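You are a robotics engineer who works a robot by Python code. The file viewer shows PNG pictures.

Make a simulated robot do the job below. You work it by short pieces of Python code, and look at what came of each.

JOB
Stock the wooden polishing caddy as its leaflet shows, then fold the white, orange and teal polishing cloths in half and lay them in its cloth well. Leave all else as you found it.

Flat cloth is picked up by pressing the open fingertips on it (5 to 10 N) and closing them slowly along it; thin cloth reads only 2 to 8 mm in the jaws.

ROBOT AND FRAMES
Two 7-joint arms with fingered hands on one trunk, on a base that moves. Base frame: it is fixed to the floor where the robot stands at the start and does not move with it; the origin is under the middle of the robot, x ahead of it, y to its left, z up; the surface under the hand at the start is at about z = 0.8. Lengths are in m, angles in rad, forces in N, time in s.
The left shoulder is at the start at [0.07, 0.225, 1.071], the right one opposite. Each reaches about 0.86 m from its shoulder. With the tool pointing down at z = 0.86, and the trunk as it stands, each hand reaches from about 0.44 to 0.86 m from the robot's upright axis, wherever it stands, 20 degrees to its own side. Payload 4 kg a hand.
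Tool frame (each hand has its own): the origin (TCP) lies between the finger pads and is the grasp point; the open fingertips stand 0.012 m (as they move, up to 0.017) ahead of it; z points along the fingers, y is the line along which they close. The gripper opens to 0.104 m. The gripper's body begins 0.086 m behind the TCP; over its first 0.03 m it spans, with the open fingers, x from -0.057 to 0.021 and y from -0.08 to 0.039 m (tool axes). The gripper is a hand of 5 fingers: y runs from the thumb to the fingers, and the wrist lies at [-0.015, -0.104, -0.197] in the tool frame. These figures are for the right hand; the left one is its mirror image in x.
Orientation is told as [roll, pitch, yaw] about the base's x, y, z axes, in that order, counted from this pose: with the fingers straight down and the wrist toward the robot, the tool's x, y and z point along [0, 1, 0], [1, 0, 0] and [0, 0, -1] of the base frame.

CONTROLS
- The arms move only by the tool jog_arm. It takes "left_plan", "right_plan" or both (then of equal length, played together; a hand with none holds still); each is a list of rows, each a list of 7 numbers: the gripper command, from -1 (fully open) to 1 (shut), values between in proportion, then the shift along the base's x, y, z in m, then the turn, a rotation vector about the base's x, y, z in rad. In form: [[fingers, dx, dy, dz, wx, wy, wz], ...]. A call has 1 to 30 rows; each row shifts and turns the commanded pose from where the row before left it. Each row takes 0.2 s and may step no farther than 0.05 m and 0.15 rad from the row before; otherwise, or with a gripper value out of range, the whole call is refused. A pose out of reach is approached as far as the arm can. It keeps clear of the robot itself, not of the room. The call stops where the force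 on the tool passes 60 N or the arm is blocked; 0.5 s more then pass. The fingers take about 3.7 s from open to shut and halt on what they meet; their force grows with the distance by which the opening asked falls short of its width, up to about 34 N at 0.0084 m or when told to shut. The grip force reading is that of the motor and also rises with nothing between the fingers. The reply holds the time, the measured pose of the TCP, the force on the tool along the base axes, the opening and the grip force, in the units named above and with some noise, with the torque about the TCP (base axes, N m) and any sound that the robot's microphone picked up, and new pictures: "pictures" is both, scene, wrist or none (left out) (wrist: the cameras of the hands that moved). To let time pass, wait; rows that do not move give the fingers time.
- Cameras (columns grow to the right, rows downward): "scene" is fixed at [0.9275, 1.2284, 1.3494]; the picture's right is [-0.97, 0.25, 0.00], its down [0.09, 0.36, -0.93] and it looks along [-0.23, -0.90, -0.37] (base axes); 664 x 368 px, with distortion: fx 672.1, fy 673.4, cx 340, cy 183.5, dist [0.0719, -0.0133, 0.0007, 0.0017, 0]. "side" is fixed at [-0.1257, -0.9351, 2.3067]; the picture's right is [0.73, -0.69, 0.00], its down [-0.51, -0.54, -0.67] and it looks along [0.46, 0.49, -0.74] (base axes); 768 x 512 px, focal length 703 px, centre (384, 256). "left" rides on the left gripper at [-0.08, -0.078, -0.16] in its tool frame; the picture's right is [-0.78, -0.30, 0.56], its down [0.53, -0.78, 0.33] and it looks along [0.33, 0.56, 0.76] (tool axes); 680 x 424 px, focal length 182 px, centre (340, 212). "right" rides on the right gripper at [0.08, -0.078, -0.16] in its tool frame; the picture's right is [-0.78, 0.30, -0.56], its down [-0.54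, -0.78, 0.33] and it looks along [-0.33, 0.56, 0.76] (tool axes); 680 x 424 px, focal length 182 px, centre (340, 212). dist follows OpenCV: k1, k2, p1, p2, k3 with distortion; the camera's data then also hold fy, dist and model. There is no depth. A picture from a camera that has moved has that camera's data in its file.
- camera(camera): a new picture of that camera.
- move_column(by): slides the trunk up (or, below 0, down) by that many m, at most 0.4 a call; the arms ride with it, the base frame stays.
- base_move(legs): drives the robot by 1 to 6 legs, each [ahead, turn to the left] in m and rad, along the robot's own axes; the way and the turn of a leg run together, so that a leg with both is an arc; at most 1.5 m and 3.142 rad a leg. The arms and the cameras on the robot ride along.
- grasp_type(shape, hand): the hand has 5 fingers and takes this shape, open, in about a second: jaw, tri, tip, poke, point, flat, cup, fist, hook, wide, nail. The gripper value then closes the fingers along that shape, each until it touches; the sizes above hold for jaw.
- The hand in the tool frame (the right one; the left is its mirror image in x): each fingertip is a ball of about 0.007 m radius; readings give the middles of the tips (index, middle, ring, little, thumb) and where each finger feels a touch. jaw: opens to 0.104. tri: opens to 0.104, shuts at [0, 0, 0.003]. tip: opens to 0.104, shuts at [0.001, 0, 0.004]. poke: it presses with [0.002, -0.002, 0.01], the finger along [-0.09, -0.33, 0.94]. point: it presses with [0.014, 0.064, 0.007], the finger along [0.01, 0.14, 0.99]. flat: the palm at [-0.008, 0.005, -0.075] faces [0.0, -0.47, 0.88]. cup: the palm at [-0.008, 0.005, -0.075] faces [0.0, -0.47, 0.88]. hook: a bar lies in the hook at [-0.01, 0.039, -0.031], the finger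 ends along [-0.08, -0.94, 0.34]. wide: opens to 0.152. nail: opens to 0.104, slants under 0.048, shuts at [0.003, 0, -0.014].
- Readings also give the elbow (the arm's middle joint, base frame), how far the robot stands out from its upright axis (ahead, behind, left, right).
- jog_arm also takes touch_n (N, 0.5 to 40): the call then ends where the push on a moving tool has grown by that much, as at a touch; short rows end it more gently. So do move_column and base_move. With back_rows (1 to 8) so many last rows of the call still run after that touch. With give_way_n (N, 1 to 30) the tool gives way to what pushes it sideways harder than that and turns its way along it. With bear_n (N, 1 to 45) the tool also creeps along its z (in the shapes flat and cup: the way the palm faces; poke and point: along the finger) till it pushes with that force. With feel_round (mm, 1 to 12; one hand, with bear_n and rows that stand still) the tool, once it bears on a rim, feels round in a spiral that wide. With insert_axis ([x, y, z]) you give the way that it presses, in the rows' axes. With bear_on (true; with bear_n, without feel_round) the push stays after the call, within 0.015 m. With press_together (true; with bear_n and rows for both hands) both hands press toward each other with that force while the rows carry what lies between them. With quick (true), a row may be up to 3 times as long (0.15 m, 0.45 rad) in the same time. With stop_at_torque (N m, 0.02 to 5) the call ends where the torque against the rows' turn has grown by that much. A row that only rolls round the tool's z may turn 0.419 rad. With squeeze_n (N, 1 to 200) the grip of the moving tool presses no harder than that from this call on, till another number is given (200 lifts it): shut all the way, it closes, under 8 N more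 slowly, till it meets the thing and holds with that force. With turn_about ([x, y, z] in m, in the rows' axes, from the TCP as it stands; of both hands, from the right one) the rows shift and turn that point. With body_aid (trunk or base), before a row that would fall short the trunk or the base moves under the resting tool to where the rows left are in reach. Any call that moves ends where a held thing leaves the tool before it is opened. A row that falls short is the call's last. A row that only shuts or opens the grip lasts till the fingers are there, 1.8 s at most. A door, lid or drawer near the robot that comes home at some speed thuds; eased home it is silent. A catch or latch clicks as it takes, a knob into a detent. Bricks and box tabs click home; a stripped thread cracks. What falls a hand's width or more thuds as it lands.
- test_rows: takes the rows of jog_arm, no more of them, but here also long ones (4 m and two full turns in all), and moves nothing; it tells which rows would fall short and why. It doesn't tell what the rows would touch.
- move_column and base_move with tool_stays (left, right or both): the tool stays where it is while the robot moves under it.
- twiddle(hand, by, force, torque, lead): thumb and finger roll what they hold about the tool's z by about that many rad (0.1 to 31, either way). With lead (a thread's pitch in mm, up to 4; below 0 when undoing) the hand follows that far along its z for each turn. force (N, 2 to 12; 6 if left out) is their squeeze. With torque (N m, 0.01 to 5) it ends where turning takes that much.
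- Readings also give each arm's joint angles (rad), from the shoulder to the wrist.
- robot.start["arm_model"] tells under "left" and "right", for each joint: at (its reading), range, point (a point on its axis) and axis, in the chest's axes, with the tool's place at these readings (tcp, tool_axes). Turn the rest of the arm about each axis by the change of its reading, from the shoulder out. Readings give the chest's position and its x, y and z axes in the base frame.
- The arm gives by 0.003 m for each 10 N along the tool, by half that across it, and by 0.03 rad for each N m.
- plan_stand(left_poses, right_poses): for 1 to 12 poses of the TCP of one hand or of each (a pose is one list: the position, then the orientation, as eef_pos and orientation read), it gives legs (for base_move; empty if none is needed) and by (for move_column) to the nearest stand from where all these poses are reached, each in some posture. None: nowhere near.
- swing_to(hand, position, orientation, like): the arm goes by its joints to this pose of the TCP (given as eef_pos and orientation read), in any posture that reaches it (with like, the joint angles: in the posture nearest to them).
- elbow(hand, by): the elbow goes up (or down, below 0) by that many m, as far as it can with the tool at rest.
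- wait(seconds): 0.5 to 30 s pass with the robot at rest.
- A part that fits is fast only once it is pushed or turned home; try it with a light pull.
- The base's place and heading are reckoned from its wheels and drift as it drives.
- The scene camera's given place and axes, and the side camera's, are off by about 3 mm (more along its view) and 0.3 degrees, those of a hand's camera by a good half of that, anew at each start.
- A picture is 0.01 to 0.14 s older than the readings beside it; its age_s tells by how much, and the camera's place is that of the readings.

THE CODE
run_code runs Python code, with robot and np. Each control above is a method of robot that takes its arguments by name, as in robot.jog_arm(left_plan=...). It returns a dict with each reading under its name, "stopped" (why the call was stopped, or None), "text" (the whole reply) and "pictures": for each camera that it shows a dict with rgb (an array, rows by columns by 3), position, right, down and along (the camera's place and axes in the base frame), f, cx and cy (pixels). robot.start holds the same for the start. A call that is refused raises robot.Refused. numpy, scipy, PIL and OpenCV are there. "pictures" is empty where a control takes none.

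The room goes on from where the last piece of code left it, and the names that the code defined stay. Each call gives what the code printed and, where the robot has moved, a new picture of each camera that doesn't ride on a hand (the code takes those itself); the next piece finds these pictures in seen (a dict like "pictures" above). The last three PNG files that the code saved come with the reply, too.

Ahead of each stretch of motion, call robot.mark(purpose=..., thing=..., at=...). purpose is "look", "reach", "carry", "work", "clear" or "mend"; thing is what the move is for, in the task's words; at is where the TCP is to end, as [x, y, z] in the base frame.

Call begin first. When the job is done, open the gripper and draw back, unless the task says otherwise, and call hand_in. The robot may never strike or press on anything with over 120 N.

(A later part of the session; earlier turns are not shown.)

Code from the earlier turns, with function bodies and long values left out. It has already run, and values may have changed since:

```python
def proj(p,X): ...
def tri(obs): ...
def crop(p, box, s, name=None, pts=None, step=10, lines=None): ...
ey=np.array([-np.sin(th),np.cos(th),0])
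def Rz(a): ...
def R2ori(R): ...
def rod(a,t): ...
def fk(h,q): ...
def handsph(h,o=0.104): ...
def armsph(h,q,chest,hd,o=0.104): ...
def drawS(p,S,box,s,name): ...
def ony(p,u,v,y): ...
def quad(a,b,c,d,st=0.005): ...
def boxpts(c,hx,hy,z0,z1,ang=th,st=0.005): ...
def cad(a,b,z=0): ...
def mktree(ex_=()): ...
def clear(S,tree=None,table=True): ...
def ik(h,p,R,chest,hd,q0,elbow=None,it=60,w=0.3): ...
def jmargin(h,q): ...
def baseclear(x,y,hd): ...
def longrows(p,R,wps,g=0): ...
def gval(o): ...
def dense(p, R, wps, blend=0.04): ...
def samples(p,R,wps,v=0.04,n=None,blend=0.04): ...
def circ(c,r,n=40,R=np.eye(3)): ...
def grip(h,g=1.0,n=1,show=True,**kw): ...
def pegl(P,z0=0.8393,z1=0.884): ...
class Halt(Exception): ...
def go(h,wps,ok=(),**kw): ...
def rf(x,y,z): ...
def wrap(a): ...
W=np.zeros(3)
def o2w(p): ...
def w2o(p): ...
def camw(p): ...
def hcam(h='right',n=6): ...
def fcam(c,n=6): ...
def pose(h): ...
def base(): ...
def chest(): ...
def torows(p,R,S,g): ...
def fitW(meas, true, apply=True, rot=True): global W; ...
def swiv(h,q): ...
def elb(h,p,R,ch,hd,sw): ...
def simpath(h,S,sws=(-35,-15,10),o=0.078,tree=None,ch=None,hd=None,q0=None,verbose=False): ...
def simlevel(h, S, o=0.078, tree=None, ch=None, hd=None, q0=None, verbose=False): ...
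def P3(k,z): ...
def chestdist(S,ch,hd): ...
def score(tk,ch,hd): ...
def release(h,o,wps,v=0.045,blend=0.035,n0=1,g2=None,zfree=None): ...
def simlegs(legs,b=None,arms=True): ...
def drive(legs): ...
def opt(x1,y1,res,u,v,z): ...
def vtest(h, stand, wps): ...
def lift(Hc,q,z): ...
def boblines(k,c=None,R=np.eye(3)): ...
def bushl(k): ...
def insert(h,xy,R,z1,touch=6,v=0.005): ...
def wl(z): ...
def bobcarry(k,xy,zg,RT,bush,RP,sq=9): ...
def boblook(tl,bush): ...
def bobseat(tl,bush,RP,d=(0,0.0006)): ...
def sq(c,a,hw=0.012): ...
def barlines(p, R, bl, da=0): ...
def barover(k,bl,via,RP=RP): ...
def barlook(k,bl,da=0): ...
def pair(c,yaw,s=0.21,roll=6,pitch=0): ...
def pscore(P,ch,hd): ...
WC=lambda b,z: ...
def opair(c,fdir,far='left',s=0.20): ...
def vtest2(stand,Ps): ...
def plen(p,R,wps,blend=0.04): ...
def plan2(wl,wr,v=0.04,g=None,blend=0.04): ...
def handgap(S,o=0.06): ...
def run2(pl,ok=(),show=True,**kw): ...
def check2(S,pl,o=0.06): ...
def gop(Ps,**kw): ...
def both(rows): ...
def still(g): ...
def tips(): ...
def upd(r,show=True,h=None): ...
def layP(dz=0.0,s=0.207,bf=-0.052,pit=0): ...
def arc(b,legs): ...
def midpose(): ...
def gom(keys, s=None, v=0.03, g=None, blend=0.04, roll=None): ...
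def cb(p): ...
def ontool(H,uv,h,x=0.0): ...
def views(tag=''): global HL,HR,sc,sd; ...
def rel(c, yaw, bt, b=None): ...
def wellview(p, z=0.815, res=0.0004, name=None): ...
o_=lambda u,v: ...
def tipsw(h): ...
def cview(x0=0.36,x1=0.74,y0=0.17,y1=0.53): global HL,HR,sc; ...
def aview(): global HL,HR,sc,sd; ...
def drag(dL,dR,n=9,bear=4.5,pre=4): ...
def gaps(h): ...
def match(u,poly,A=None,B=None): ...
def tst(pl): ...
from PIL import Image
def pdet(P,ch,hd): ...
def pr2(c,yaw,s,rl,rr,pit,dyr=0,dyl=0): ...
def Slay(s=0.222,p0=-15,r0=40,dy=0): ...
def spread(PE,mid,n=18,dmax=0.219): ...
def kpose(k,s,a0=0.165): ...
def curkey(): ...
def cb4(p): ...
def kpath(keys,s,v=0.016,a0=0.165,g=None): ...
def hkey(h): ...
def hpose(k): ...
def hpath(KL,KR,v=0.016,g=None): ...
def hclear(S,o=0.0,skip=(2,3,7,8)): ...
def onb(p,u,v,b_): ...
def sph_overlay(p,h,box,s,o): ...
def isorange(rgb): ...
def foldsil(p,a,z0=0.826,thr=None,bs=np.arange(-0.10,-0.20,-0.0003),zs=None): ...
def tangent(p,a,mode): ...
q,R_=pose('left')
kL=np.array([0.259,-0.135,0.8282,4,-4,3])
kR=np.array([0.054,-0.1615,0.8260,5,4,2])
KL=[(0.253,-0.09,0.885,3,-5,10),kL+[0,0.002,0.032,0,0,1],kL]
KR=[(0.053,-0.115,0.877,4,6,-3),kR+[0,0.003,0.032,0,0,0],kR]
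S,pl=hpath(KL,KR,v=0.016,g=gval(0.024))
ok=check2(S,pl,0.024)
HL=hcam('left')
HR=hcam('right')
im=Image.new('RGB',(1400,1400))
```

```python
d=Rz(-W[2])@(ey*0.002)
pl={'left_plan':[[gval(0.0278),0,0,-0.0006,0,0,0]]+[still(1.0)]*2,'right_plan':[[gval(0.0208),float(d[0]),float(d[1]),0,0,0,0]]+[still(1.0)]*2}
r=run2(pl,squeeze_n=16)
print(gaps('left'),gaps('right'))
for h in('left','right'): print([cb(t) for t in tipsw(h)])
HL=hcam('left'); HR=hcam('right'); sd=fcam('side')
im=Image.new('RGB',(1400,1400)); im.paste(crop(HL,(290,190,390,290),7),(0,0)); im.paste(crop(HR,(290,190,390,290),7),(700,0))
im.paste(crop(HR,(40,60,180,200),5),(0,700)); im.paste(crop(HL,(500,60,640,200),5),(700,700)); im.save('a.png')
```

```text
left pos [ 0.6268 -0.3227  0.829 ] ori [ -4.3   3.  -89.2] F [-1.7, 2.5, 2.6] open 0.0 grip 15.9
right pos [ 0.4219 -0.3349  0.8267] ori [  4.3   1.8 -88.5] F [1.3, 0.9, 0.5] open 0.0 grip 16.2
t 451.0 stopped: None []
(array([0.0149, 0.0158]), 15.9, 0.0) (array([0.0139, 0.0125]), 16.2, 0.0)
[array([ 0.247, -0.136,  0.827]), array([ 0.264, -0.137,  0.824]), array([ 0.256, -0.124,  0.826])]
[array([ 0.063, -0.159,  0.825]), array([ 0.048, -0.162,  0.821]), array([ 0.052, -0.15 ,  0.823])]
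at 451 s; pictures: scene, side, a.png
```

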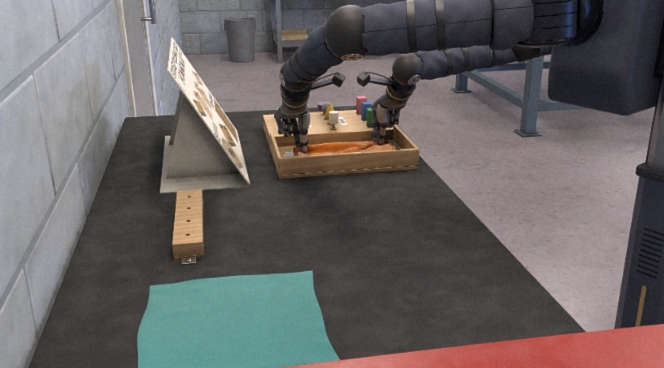

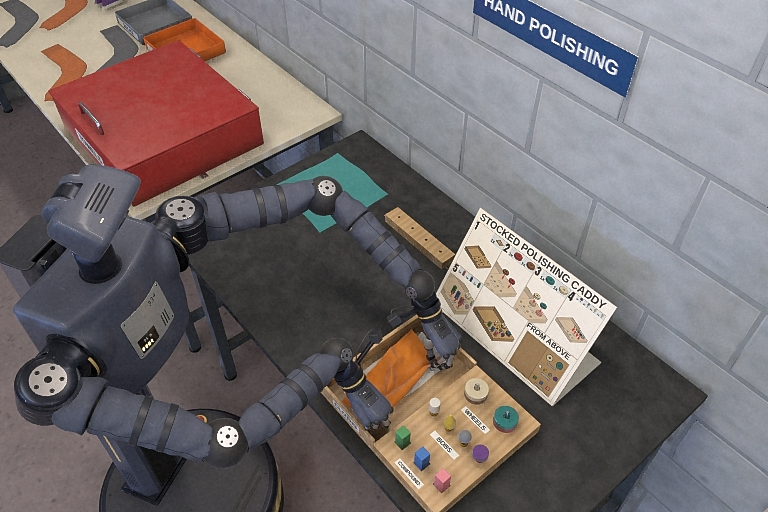

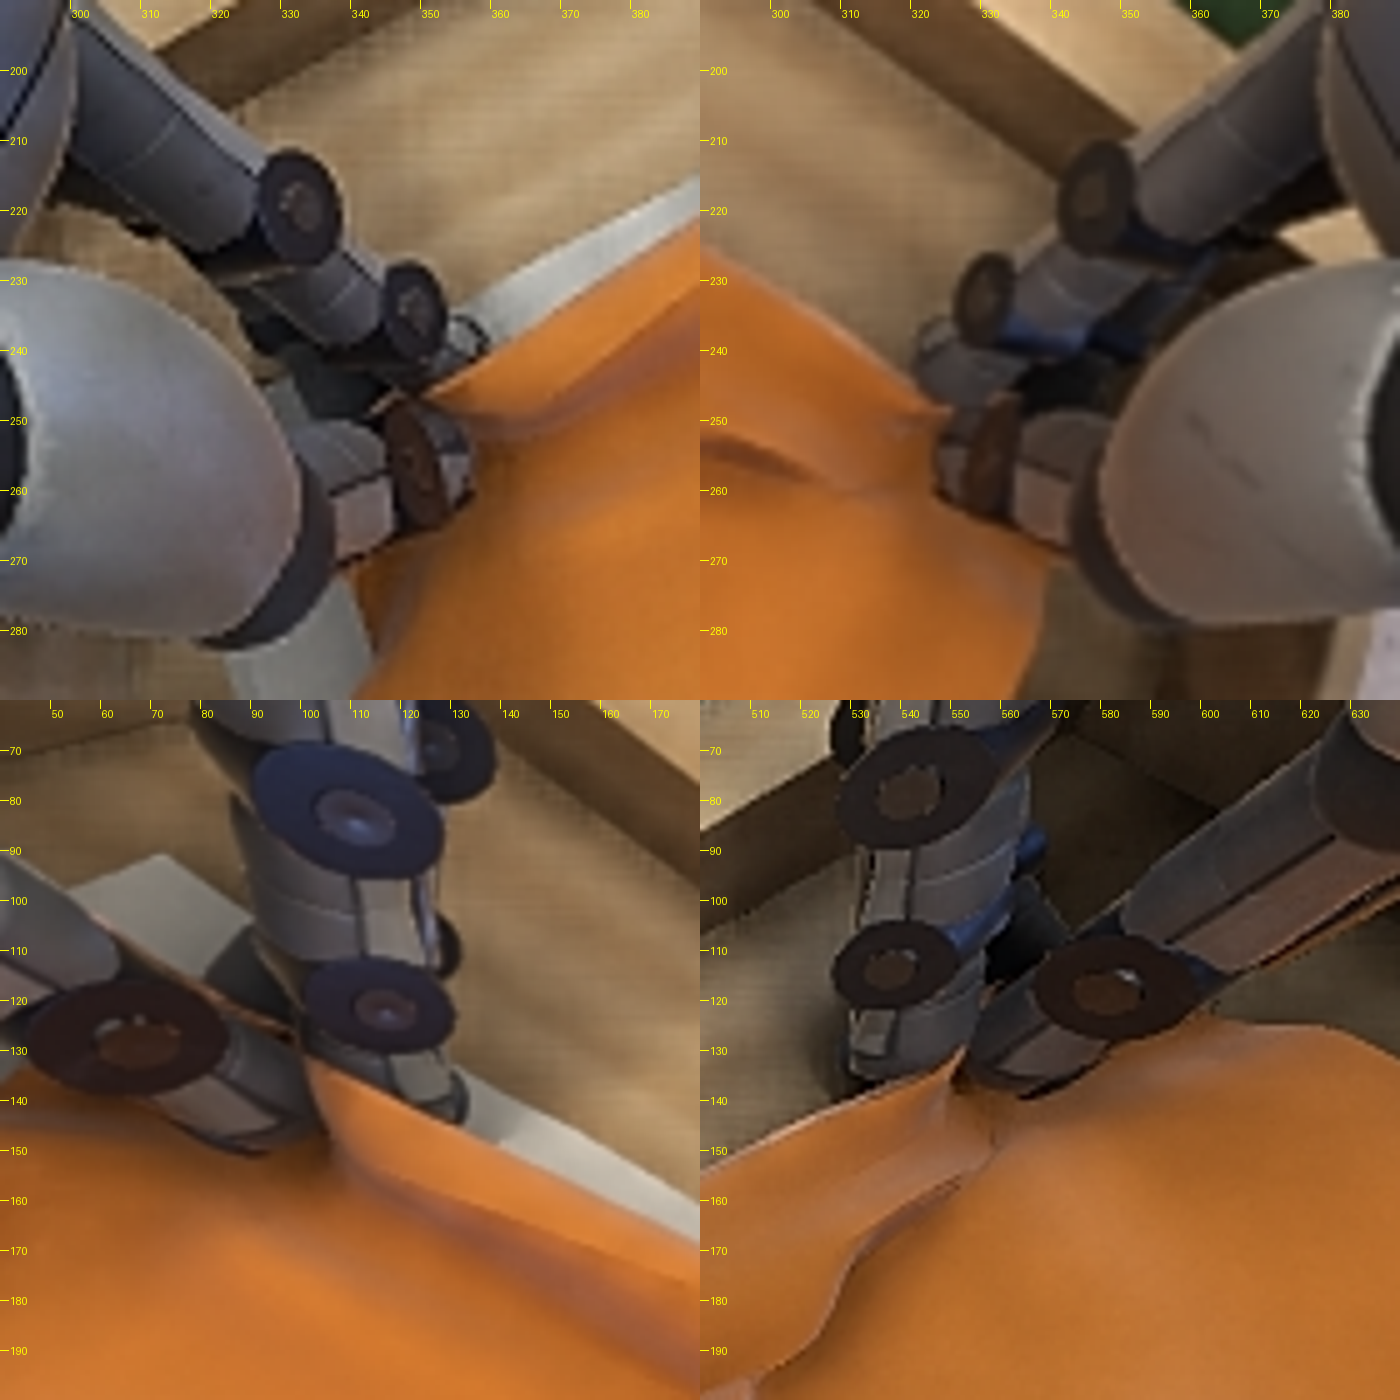

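```python
kl,kr=hkey('left'),hkey('right'); print(np.round(kl,4),np.round(kr,4),np.linalg.norm(kl[:3]-kr[:3]))
KL=[(0.260,-0.128,0.855,4,-4,3),(0.263,-0.09,0.91,2,-5,3),(0.267,-0.045,0.968,0,-6,0)]
KR=[(0.055,-0.149,0.854,4,4,2),(0.057,-0.101,0.91,2,8,2),(0.0605,-0.045,0.968,0,12,0)]
S,pl=hpath(KL,KR,v=0.016); ok=check2(S,pl,0.0); hclear(S,0.0)
print(np.round([np.linalg.norm(a_[0]-c_[0]) for a_,c_ in zip(S['left'],S['right'])],4))
```

```text
[ 0.2578 -0.1349  0.829   4.2562 -4.2972  2.9794] [ 0.054  -0.1593  0.8267  4.9438  4.2972  1.7762] 0.2052767400364688
14 rows ['every row is in reach'] gap 0.022
sw -20 hand 0.011 (sph 3,row 0) arm 0.145 (sph 27,row 0) jm 0.85 (j6,row 13) err 0.0000 D 0.48..0.55
sw -20 hand -0.005 (sph 3,row 0) arm 0.144 (sph 27,row 0) jm 0.09 (j6,row 13) err 0.0000 D 0.50..0.57
left (np.float64(0.0305), 'sph', np.int64(5), 'row', 0)
right (np.float64(0.0153), 'sph', np.int64(6), 'row', 0)
[0.2054 0.2058 0.2061 0.2063 0.2064 0.2064 0.2063 0.2063 0.2063 0.2063 0.2063 0.2064 0.2065 0.2065]
at 451 s; pictures: scene, side
```

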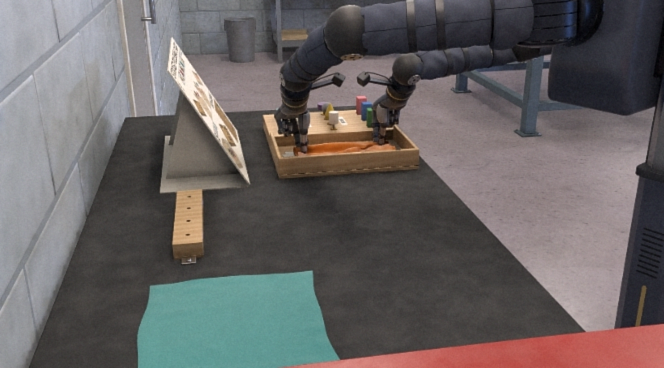

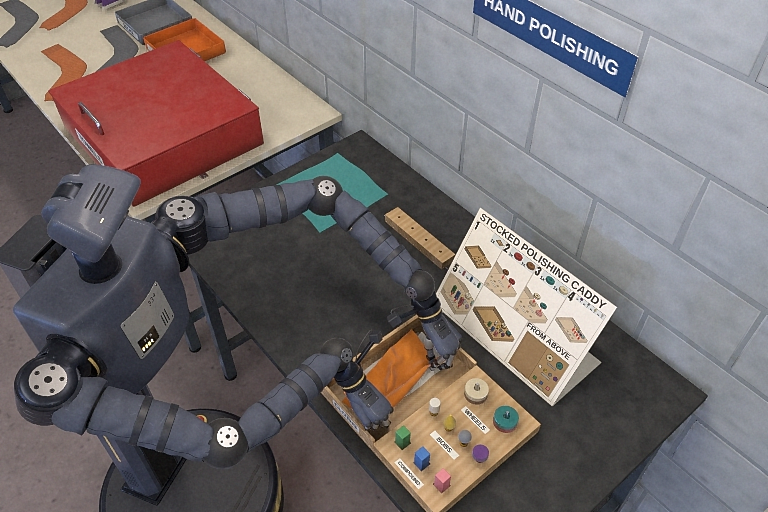

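```python
robot.mark(purpose='mend',thing='orange cloth (lift by the fold)',at=[float(a) for a in w2o(S['left'][-1][0])])
r=run2(pl)
print(gaps('left'),gaps('right'))
views()
```

```text
left pos [ 0.6416 -0.2339  0.9667] ori [ -5.6   0.1 -93.4] F [-0.4, -0.1, -1.2] open 0.0 grip 16.3
right pos [ 0.4353 -0.2211  0.9673] ori [ 11.5   0.1 -93.1] F [2.0, 0.4, 0.0] open 0.0 grip 16.2
t 454.5 stopped: None []
(array([0.0149, 0.0152]), 16.3, 0.0) (array([0.0139, 0.0125]), 16.2, 0.0)
at 456 s; pictures: scene, side, c.png, a.png, b.png
```

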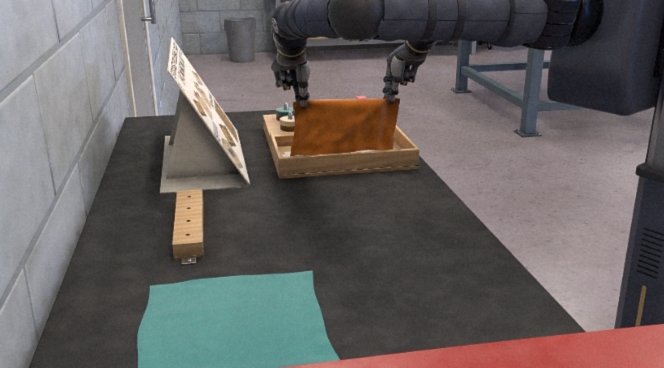

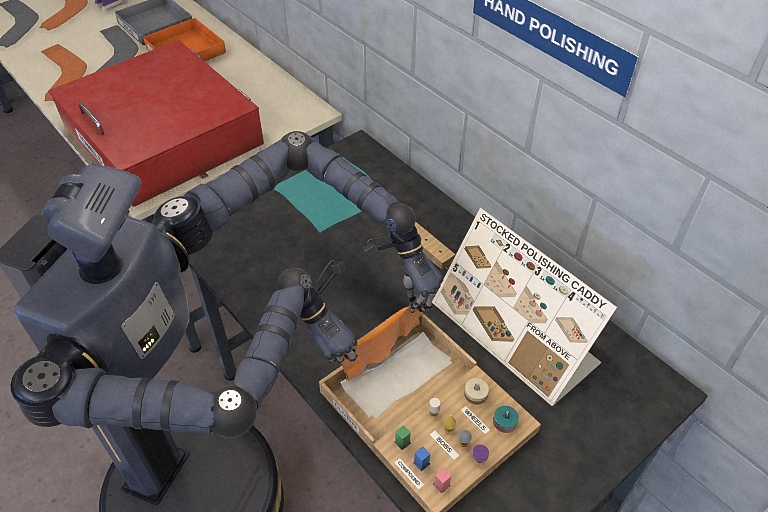

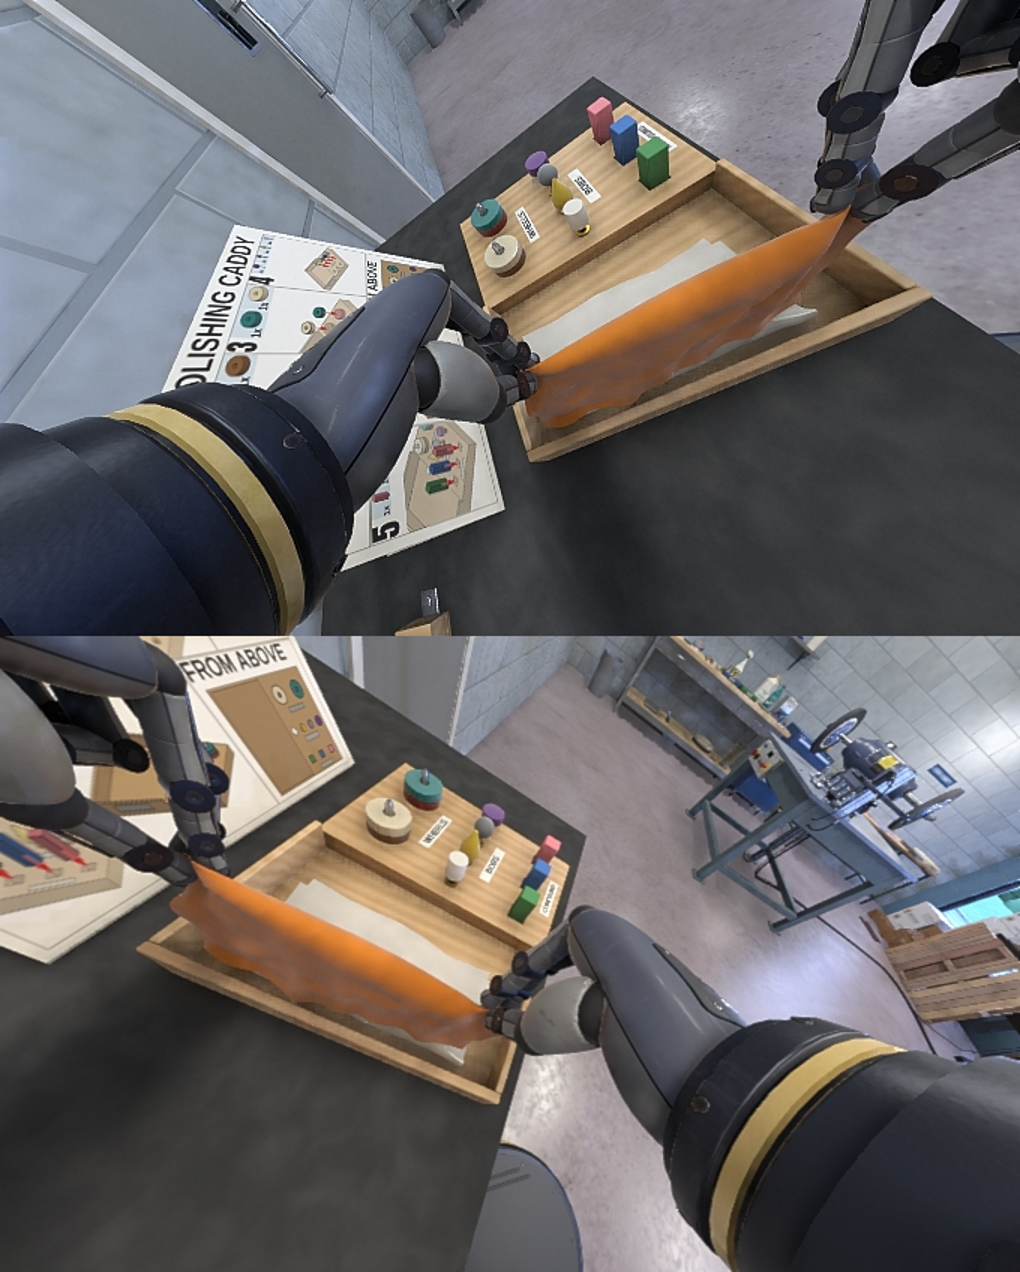

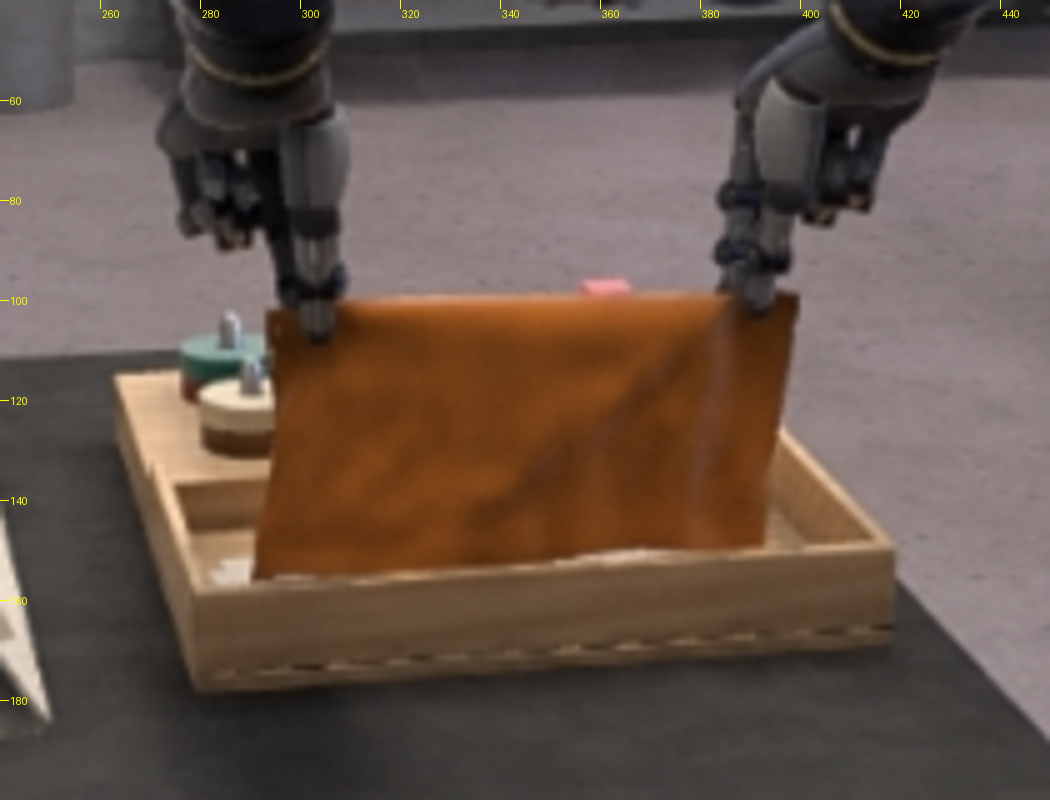

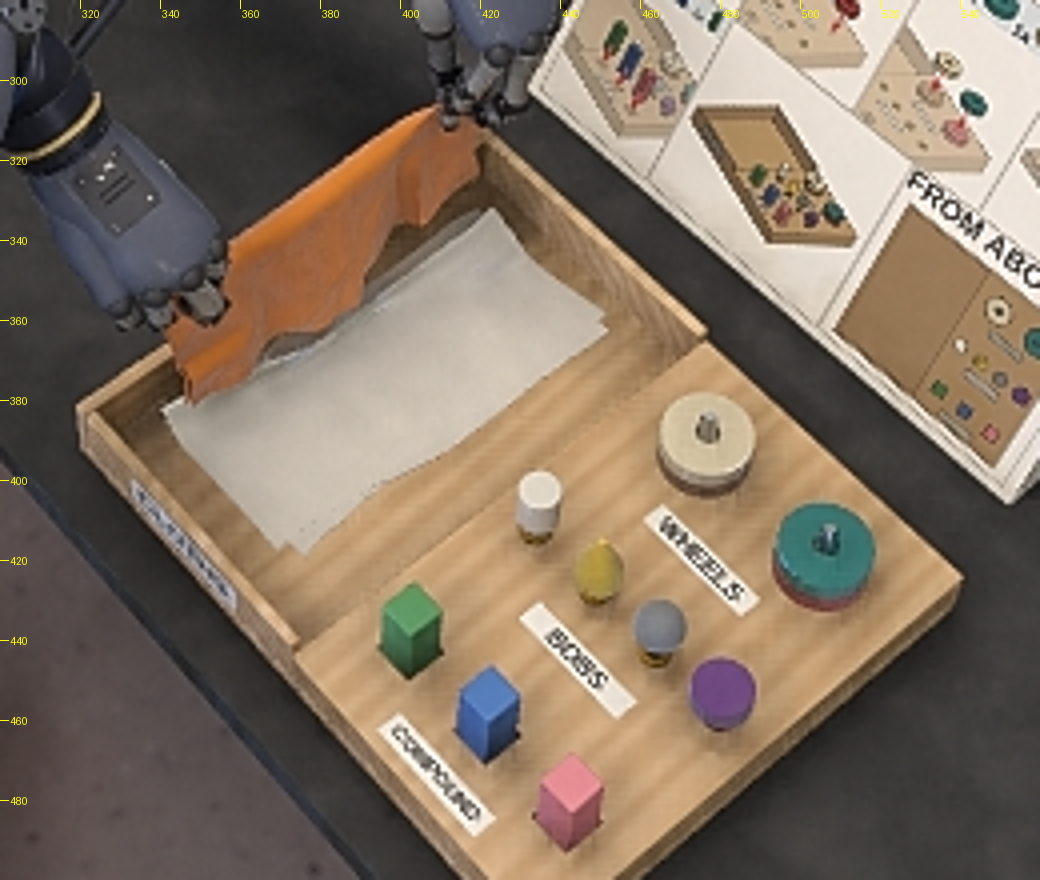

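```python
HL=hcam('left',10); HR=hcam('right',10); sd=fcam('side',10); sc=fcam('scene',10)
crop(HL,(335,125,585,300),5,'a.png',step=10); crop(HR,(105,135,345,290),5,'b.png',step=10)
im=Image.new('RGB',(1260,1320)); im.paste(crop(sd,(330,295,435,390),9),(0,0)); im.paste(crop(sc,(280,115,406,161),10),(0,860)); im.save('c.png')
```

```text
at 456 s; pictures: a.png, b.png, c.png
```

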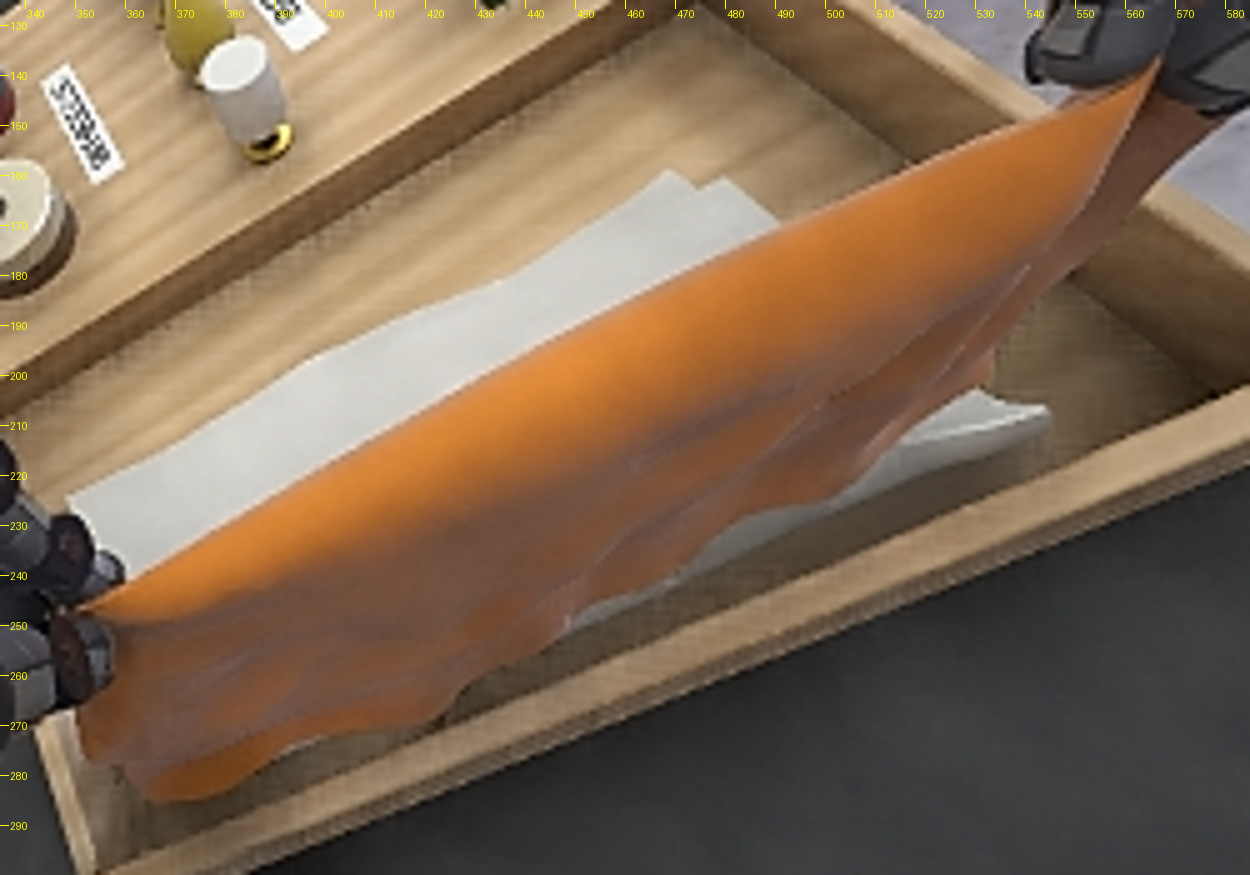

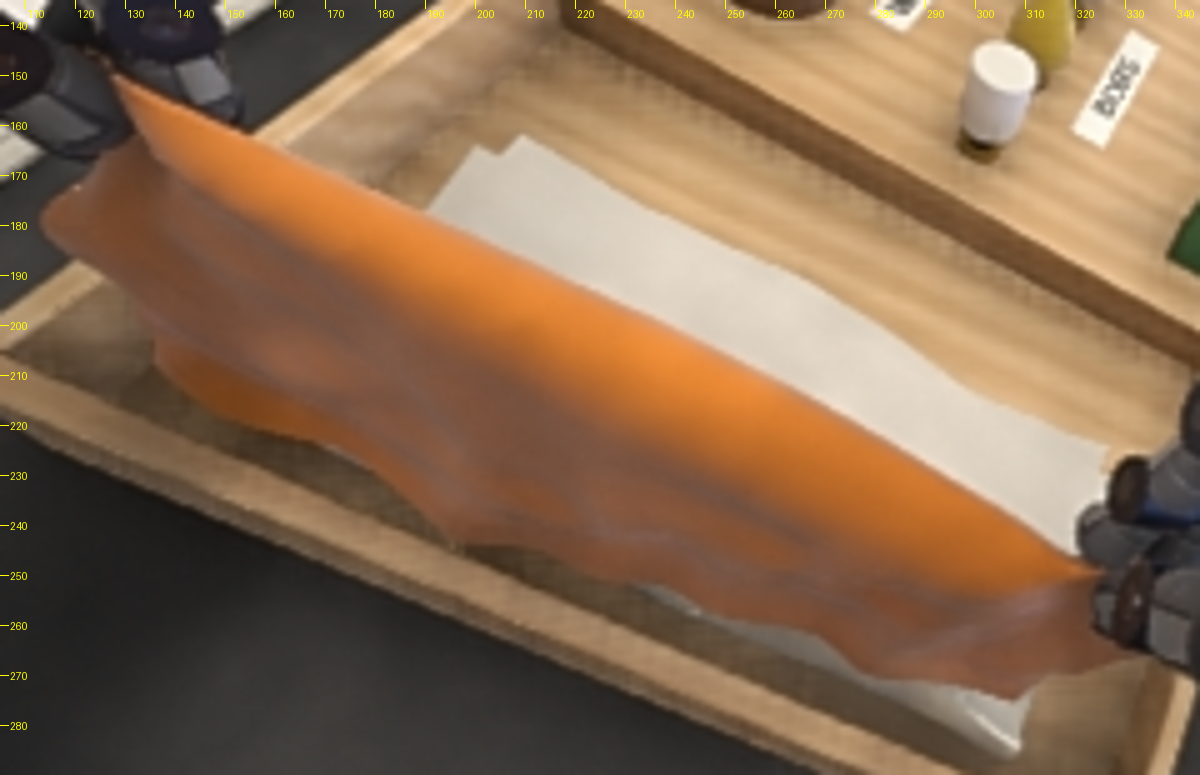

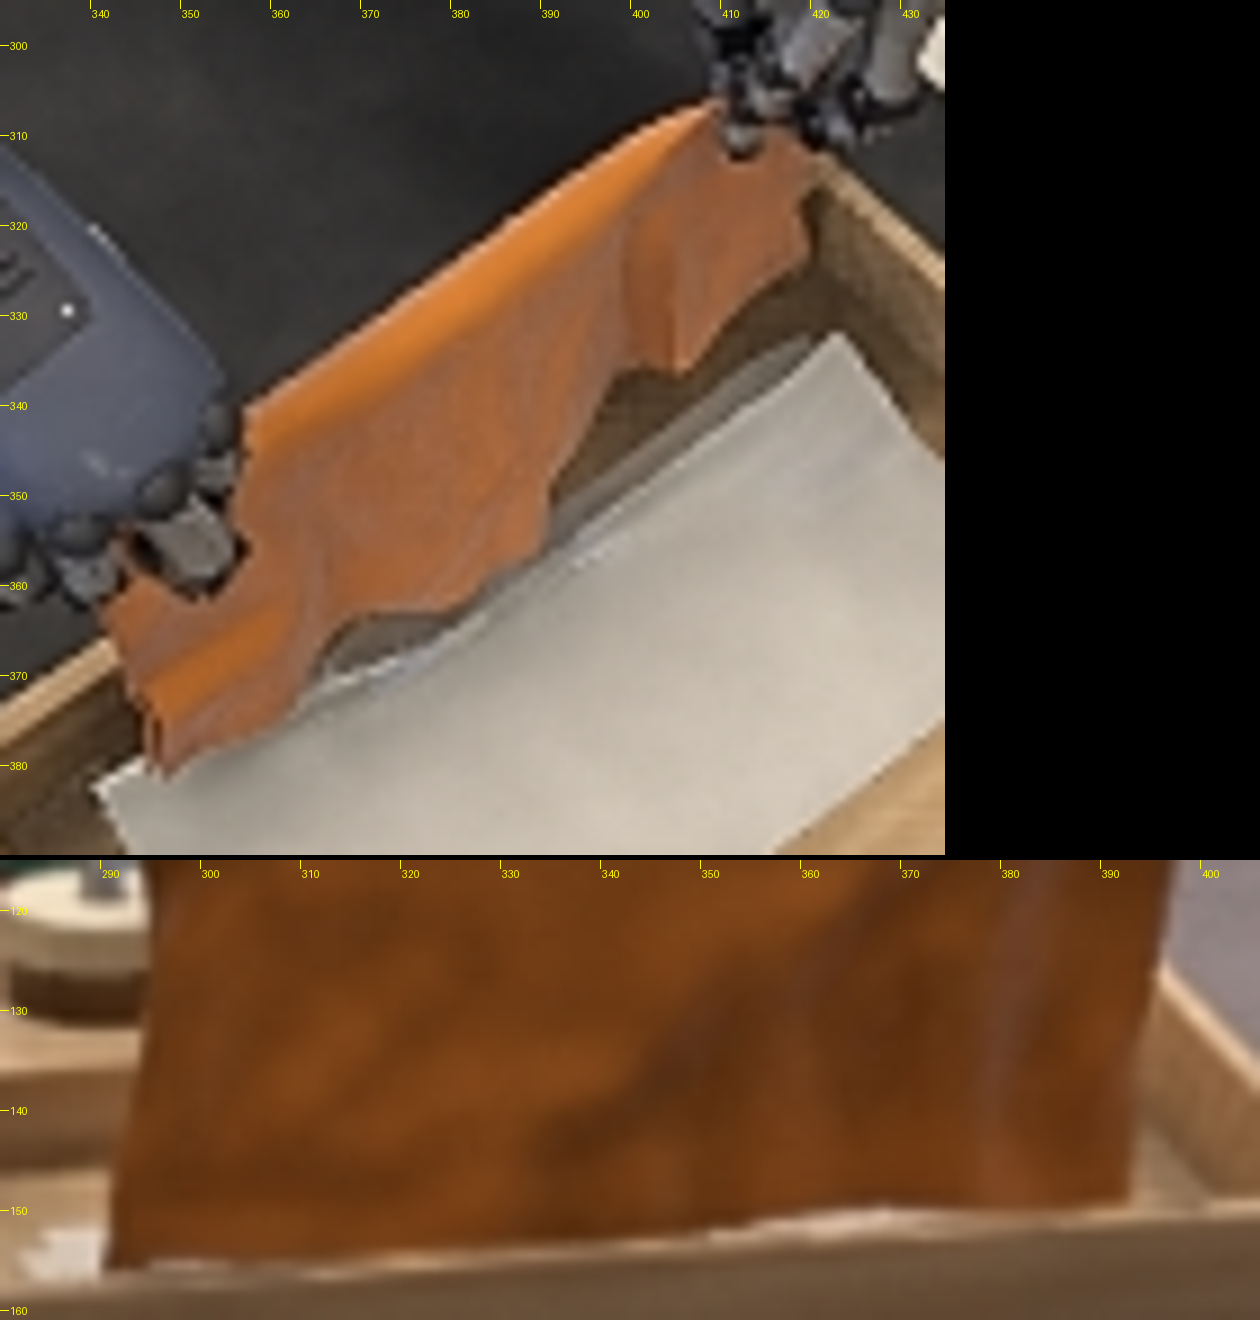

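```python
for nm,o in[('R',[(HL,(533.5,202.5)),(sd,(348.5,382)),(sc,(393,150))]),('R2',[(sd,(346.5,381)),(HR,(309,274.5)),(sc,(393,150))]),('L',[(sd,(420,323)),(sc,(290.5,156.5)),(HR,(136,205))])]:
    B_,e=tri(o); print(nm,cb(B_),e)
def lr(b_,z,pt,rr,rl=-5,a0=0.164,s=0.206): return (a0+s/2,b_,z,0,rl,pt),(a0-s/2,b_,z,0,rr,pt)
ks=[lr(-0.005,0.974,2,16,-6),lr(0.020,0.962,4,17,-6),lr(0.012,0.948,6,16,-6),lr(-0.035,0.940,10,12),lr(-0.095,0.920,14,8),lr(-0.130,0.885,13,6),lr(-0.147,0.852,7,5,-4),lr(-0.150,0.837,3,4,-4)]
S,pl=hpath([k[0] for k in ks],[k[1] for k in ks],v=0.016); ok=check2(S,pl,0.0); hclear(S,0.0); hclear({h:S[h][-1:] for h in S},0.02)
```

```text
R [ 0.055 -0.035  0.84 ] [[-2.6, -1.5], [-2.2, -1.0], [-0.6, 0.8]]
R2 [ 0.054 -0.036  0.841] [[-0.2, 0.2], [0.0, 0.1], [-0.4, -0.1]]
L [ 0.302 -0.025  0.848] [[-0.3, 0.5], [-1.2, -0.9], [0.7, 1.3]]
21 rows ['every row is in reach'] gap 0.021
sw -20 hand 0.003 (sph 3,row 20) arm 0.149 (sph 27,row 20) jm 0.68 (j6,row 11) err 0.0000 D 0.46..0.58
sw -20 hand 0.001 (sph 3,row 20) arm 0.149 (sph 27,row 20) jm 0.07 (j6,row 3) err 0.0000 D 0.48..0.58
left (np.float64(0.0224), 'sph', np.int64(6), 'row', 20)
right (np.float64(0.0224), 'sph', np.int64(6), 'row', 20)
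left (np.float64(0.0202), 'sph', np.int64(6), 'row', 0)
right (np.float64(0.0202), 'sph', np.int64(6), 'row', 0)
at 456 s; pictures: scene, side
```

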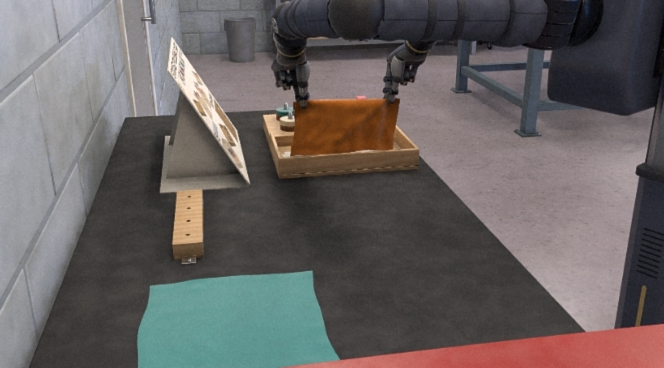

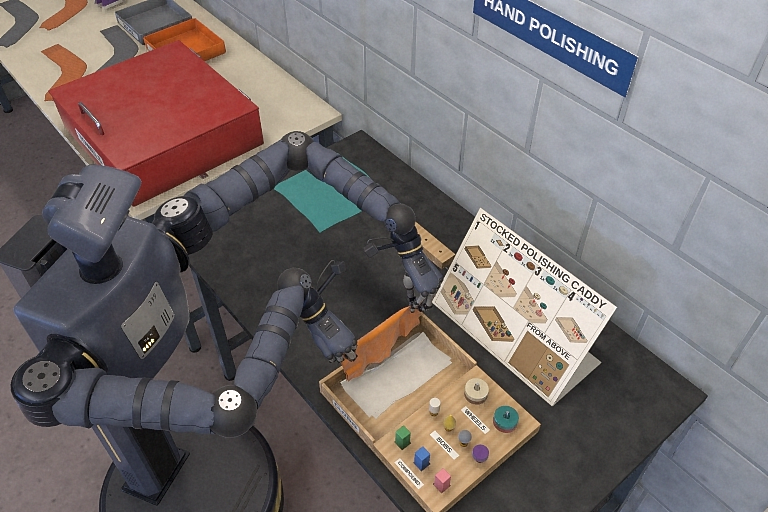

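```python
def lr(b_,z,pt,rr,rl=-5,a0=0.160,s=0.206): return (a0+s/2,b_,z,0,rl,pt),(a0-s/2,b_,z,0,rr,pt)
ks=[lr(-0.035,0.957,3,12,-6,0.162),lr(-0.044,0.945,6,11,-6),lr(-0.078,0.930,11,9),lr(-0.114,0.905,14,7),lr(-0.139,0.875,12,6),lr(-0.151,0.852,7,5,-4),lr(-0.154,0.838,3,4,-4)]
S,pl=hpath([k[0] for k in ks],[k[1] for k in ks],v=0.014); ok=check2(S,pl,0.0); hclear(S,0.0)
assert ok
robot.mark(purpose='mend',thing='orange cloth (lay it in the cloth well)',at=[float(a) for a in w2o(S['left'][-1][0])])
r=run2(pl); print(gaps('left'),gaps('right'))
views()
im=Image.new('RGB',(1725,875)); im.paste(wellview(HL,0.83),(0,0)); im.paste(wellview(HR,0.83),(575,0)); im.paste(wellview(sd,0.83),(1150,0)); im.save('a.png')
```

```text
16 rows ['every row is in reach'] gap 0.021
sw -20 hand 0.007 (sph 3,row 15) arm 0.150 (sph 27,row 15) jm 0.72 (j6,row 7) err 0.0000 D 0.48..0.58
sw -20 hand -0.003 (sph 3,row 15) arm 0.150 (sph 27,row 15) jm 0.10 (j6,row 0) err 0.0000 D 0.50..0.57
left (np.float64(0.0218), 'sph', np.int64(6), 'row', 15)
right (np.float64(0.0218), 'sph', np.int64(6), 'row', 15)
left pos [ 0.6316 -0.3418  0.8382] ori [ -4.2   2.9 -93.6] F [-1.4, 0.5, 0.5] open 0.0 grip 15.4
right pos [ 0.4257 -0.33    0.8381] ori [  4.1   3.1 -93.8] F [1.5, 1.0, -0.3] open 0.0 grip 15.3
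t 459.5 stopped: None []
(array([0.0134, 0.0152]), 15.4, 0.0) (array([0.0139, 0.0125]), 15.3, 0.0)
at 459 s; pictures: scene, side, c.png, b.png, a.png
```

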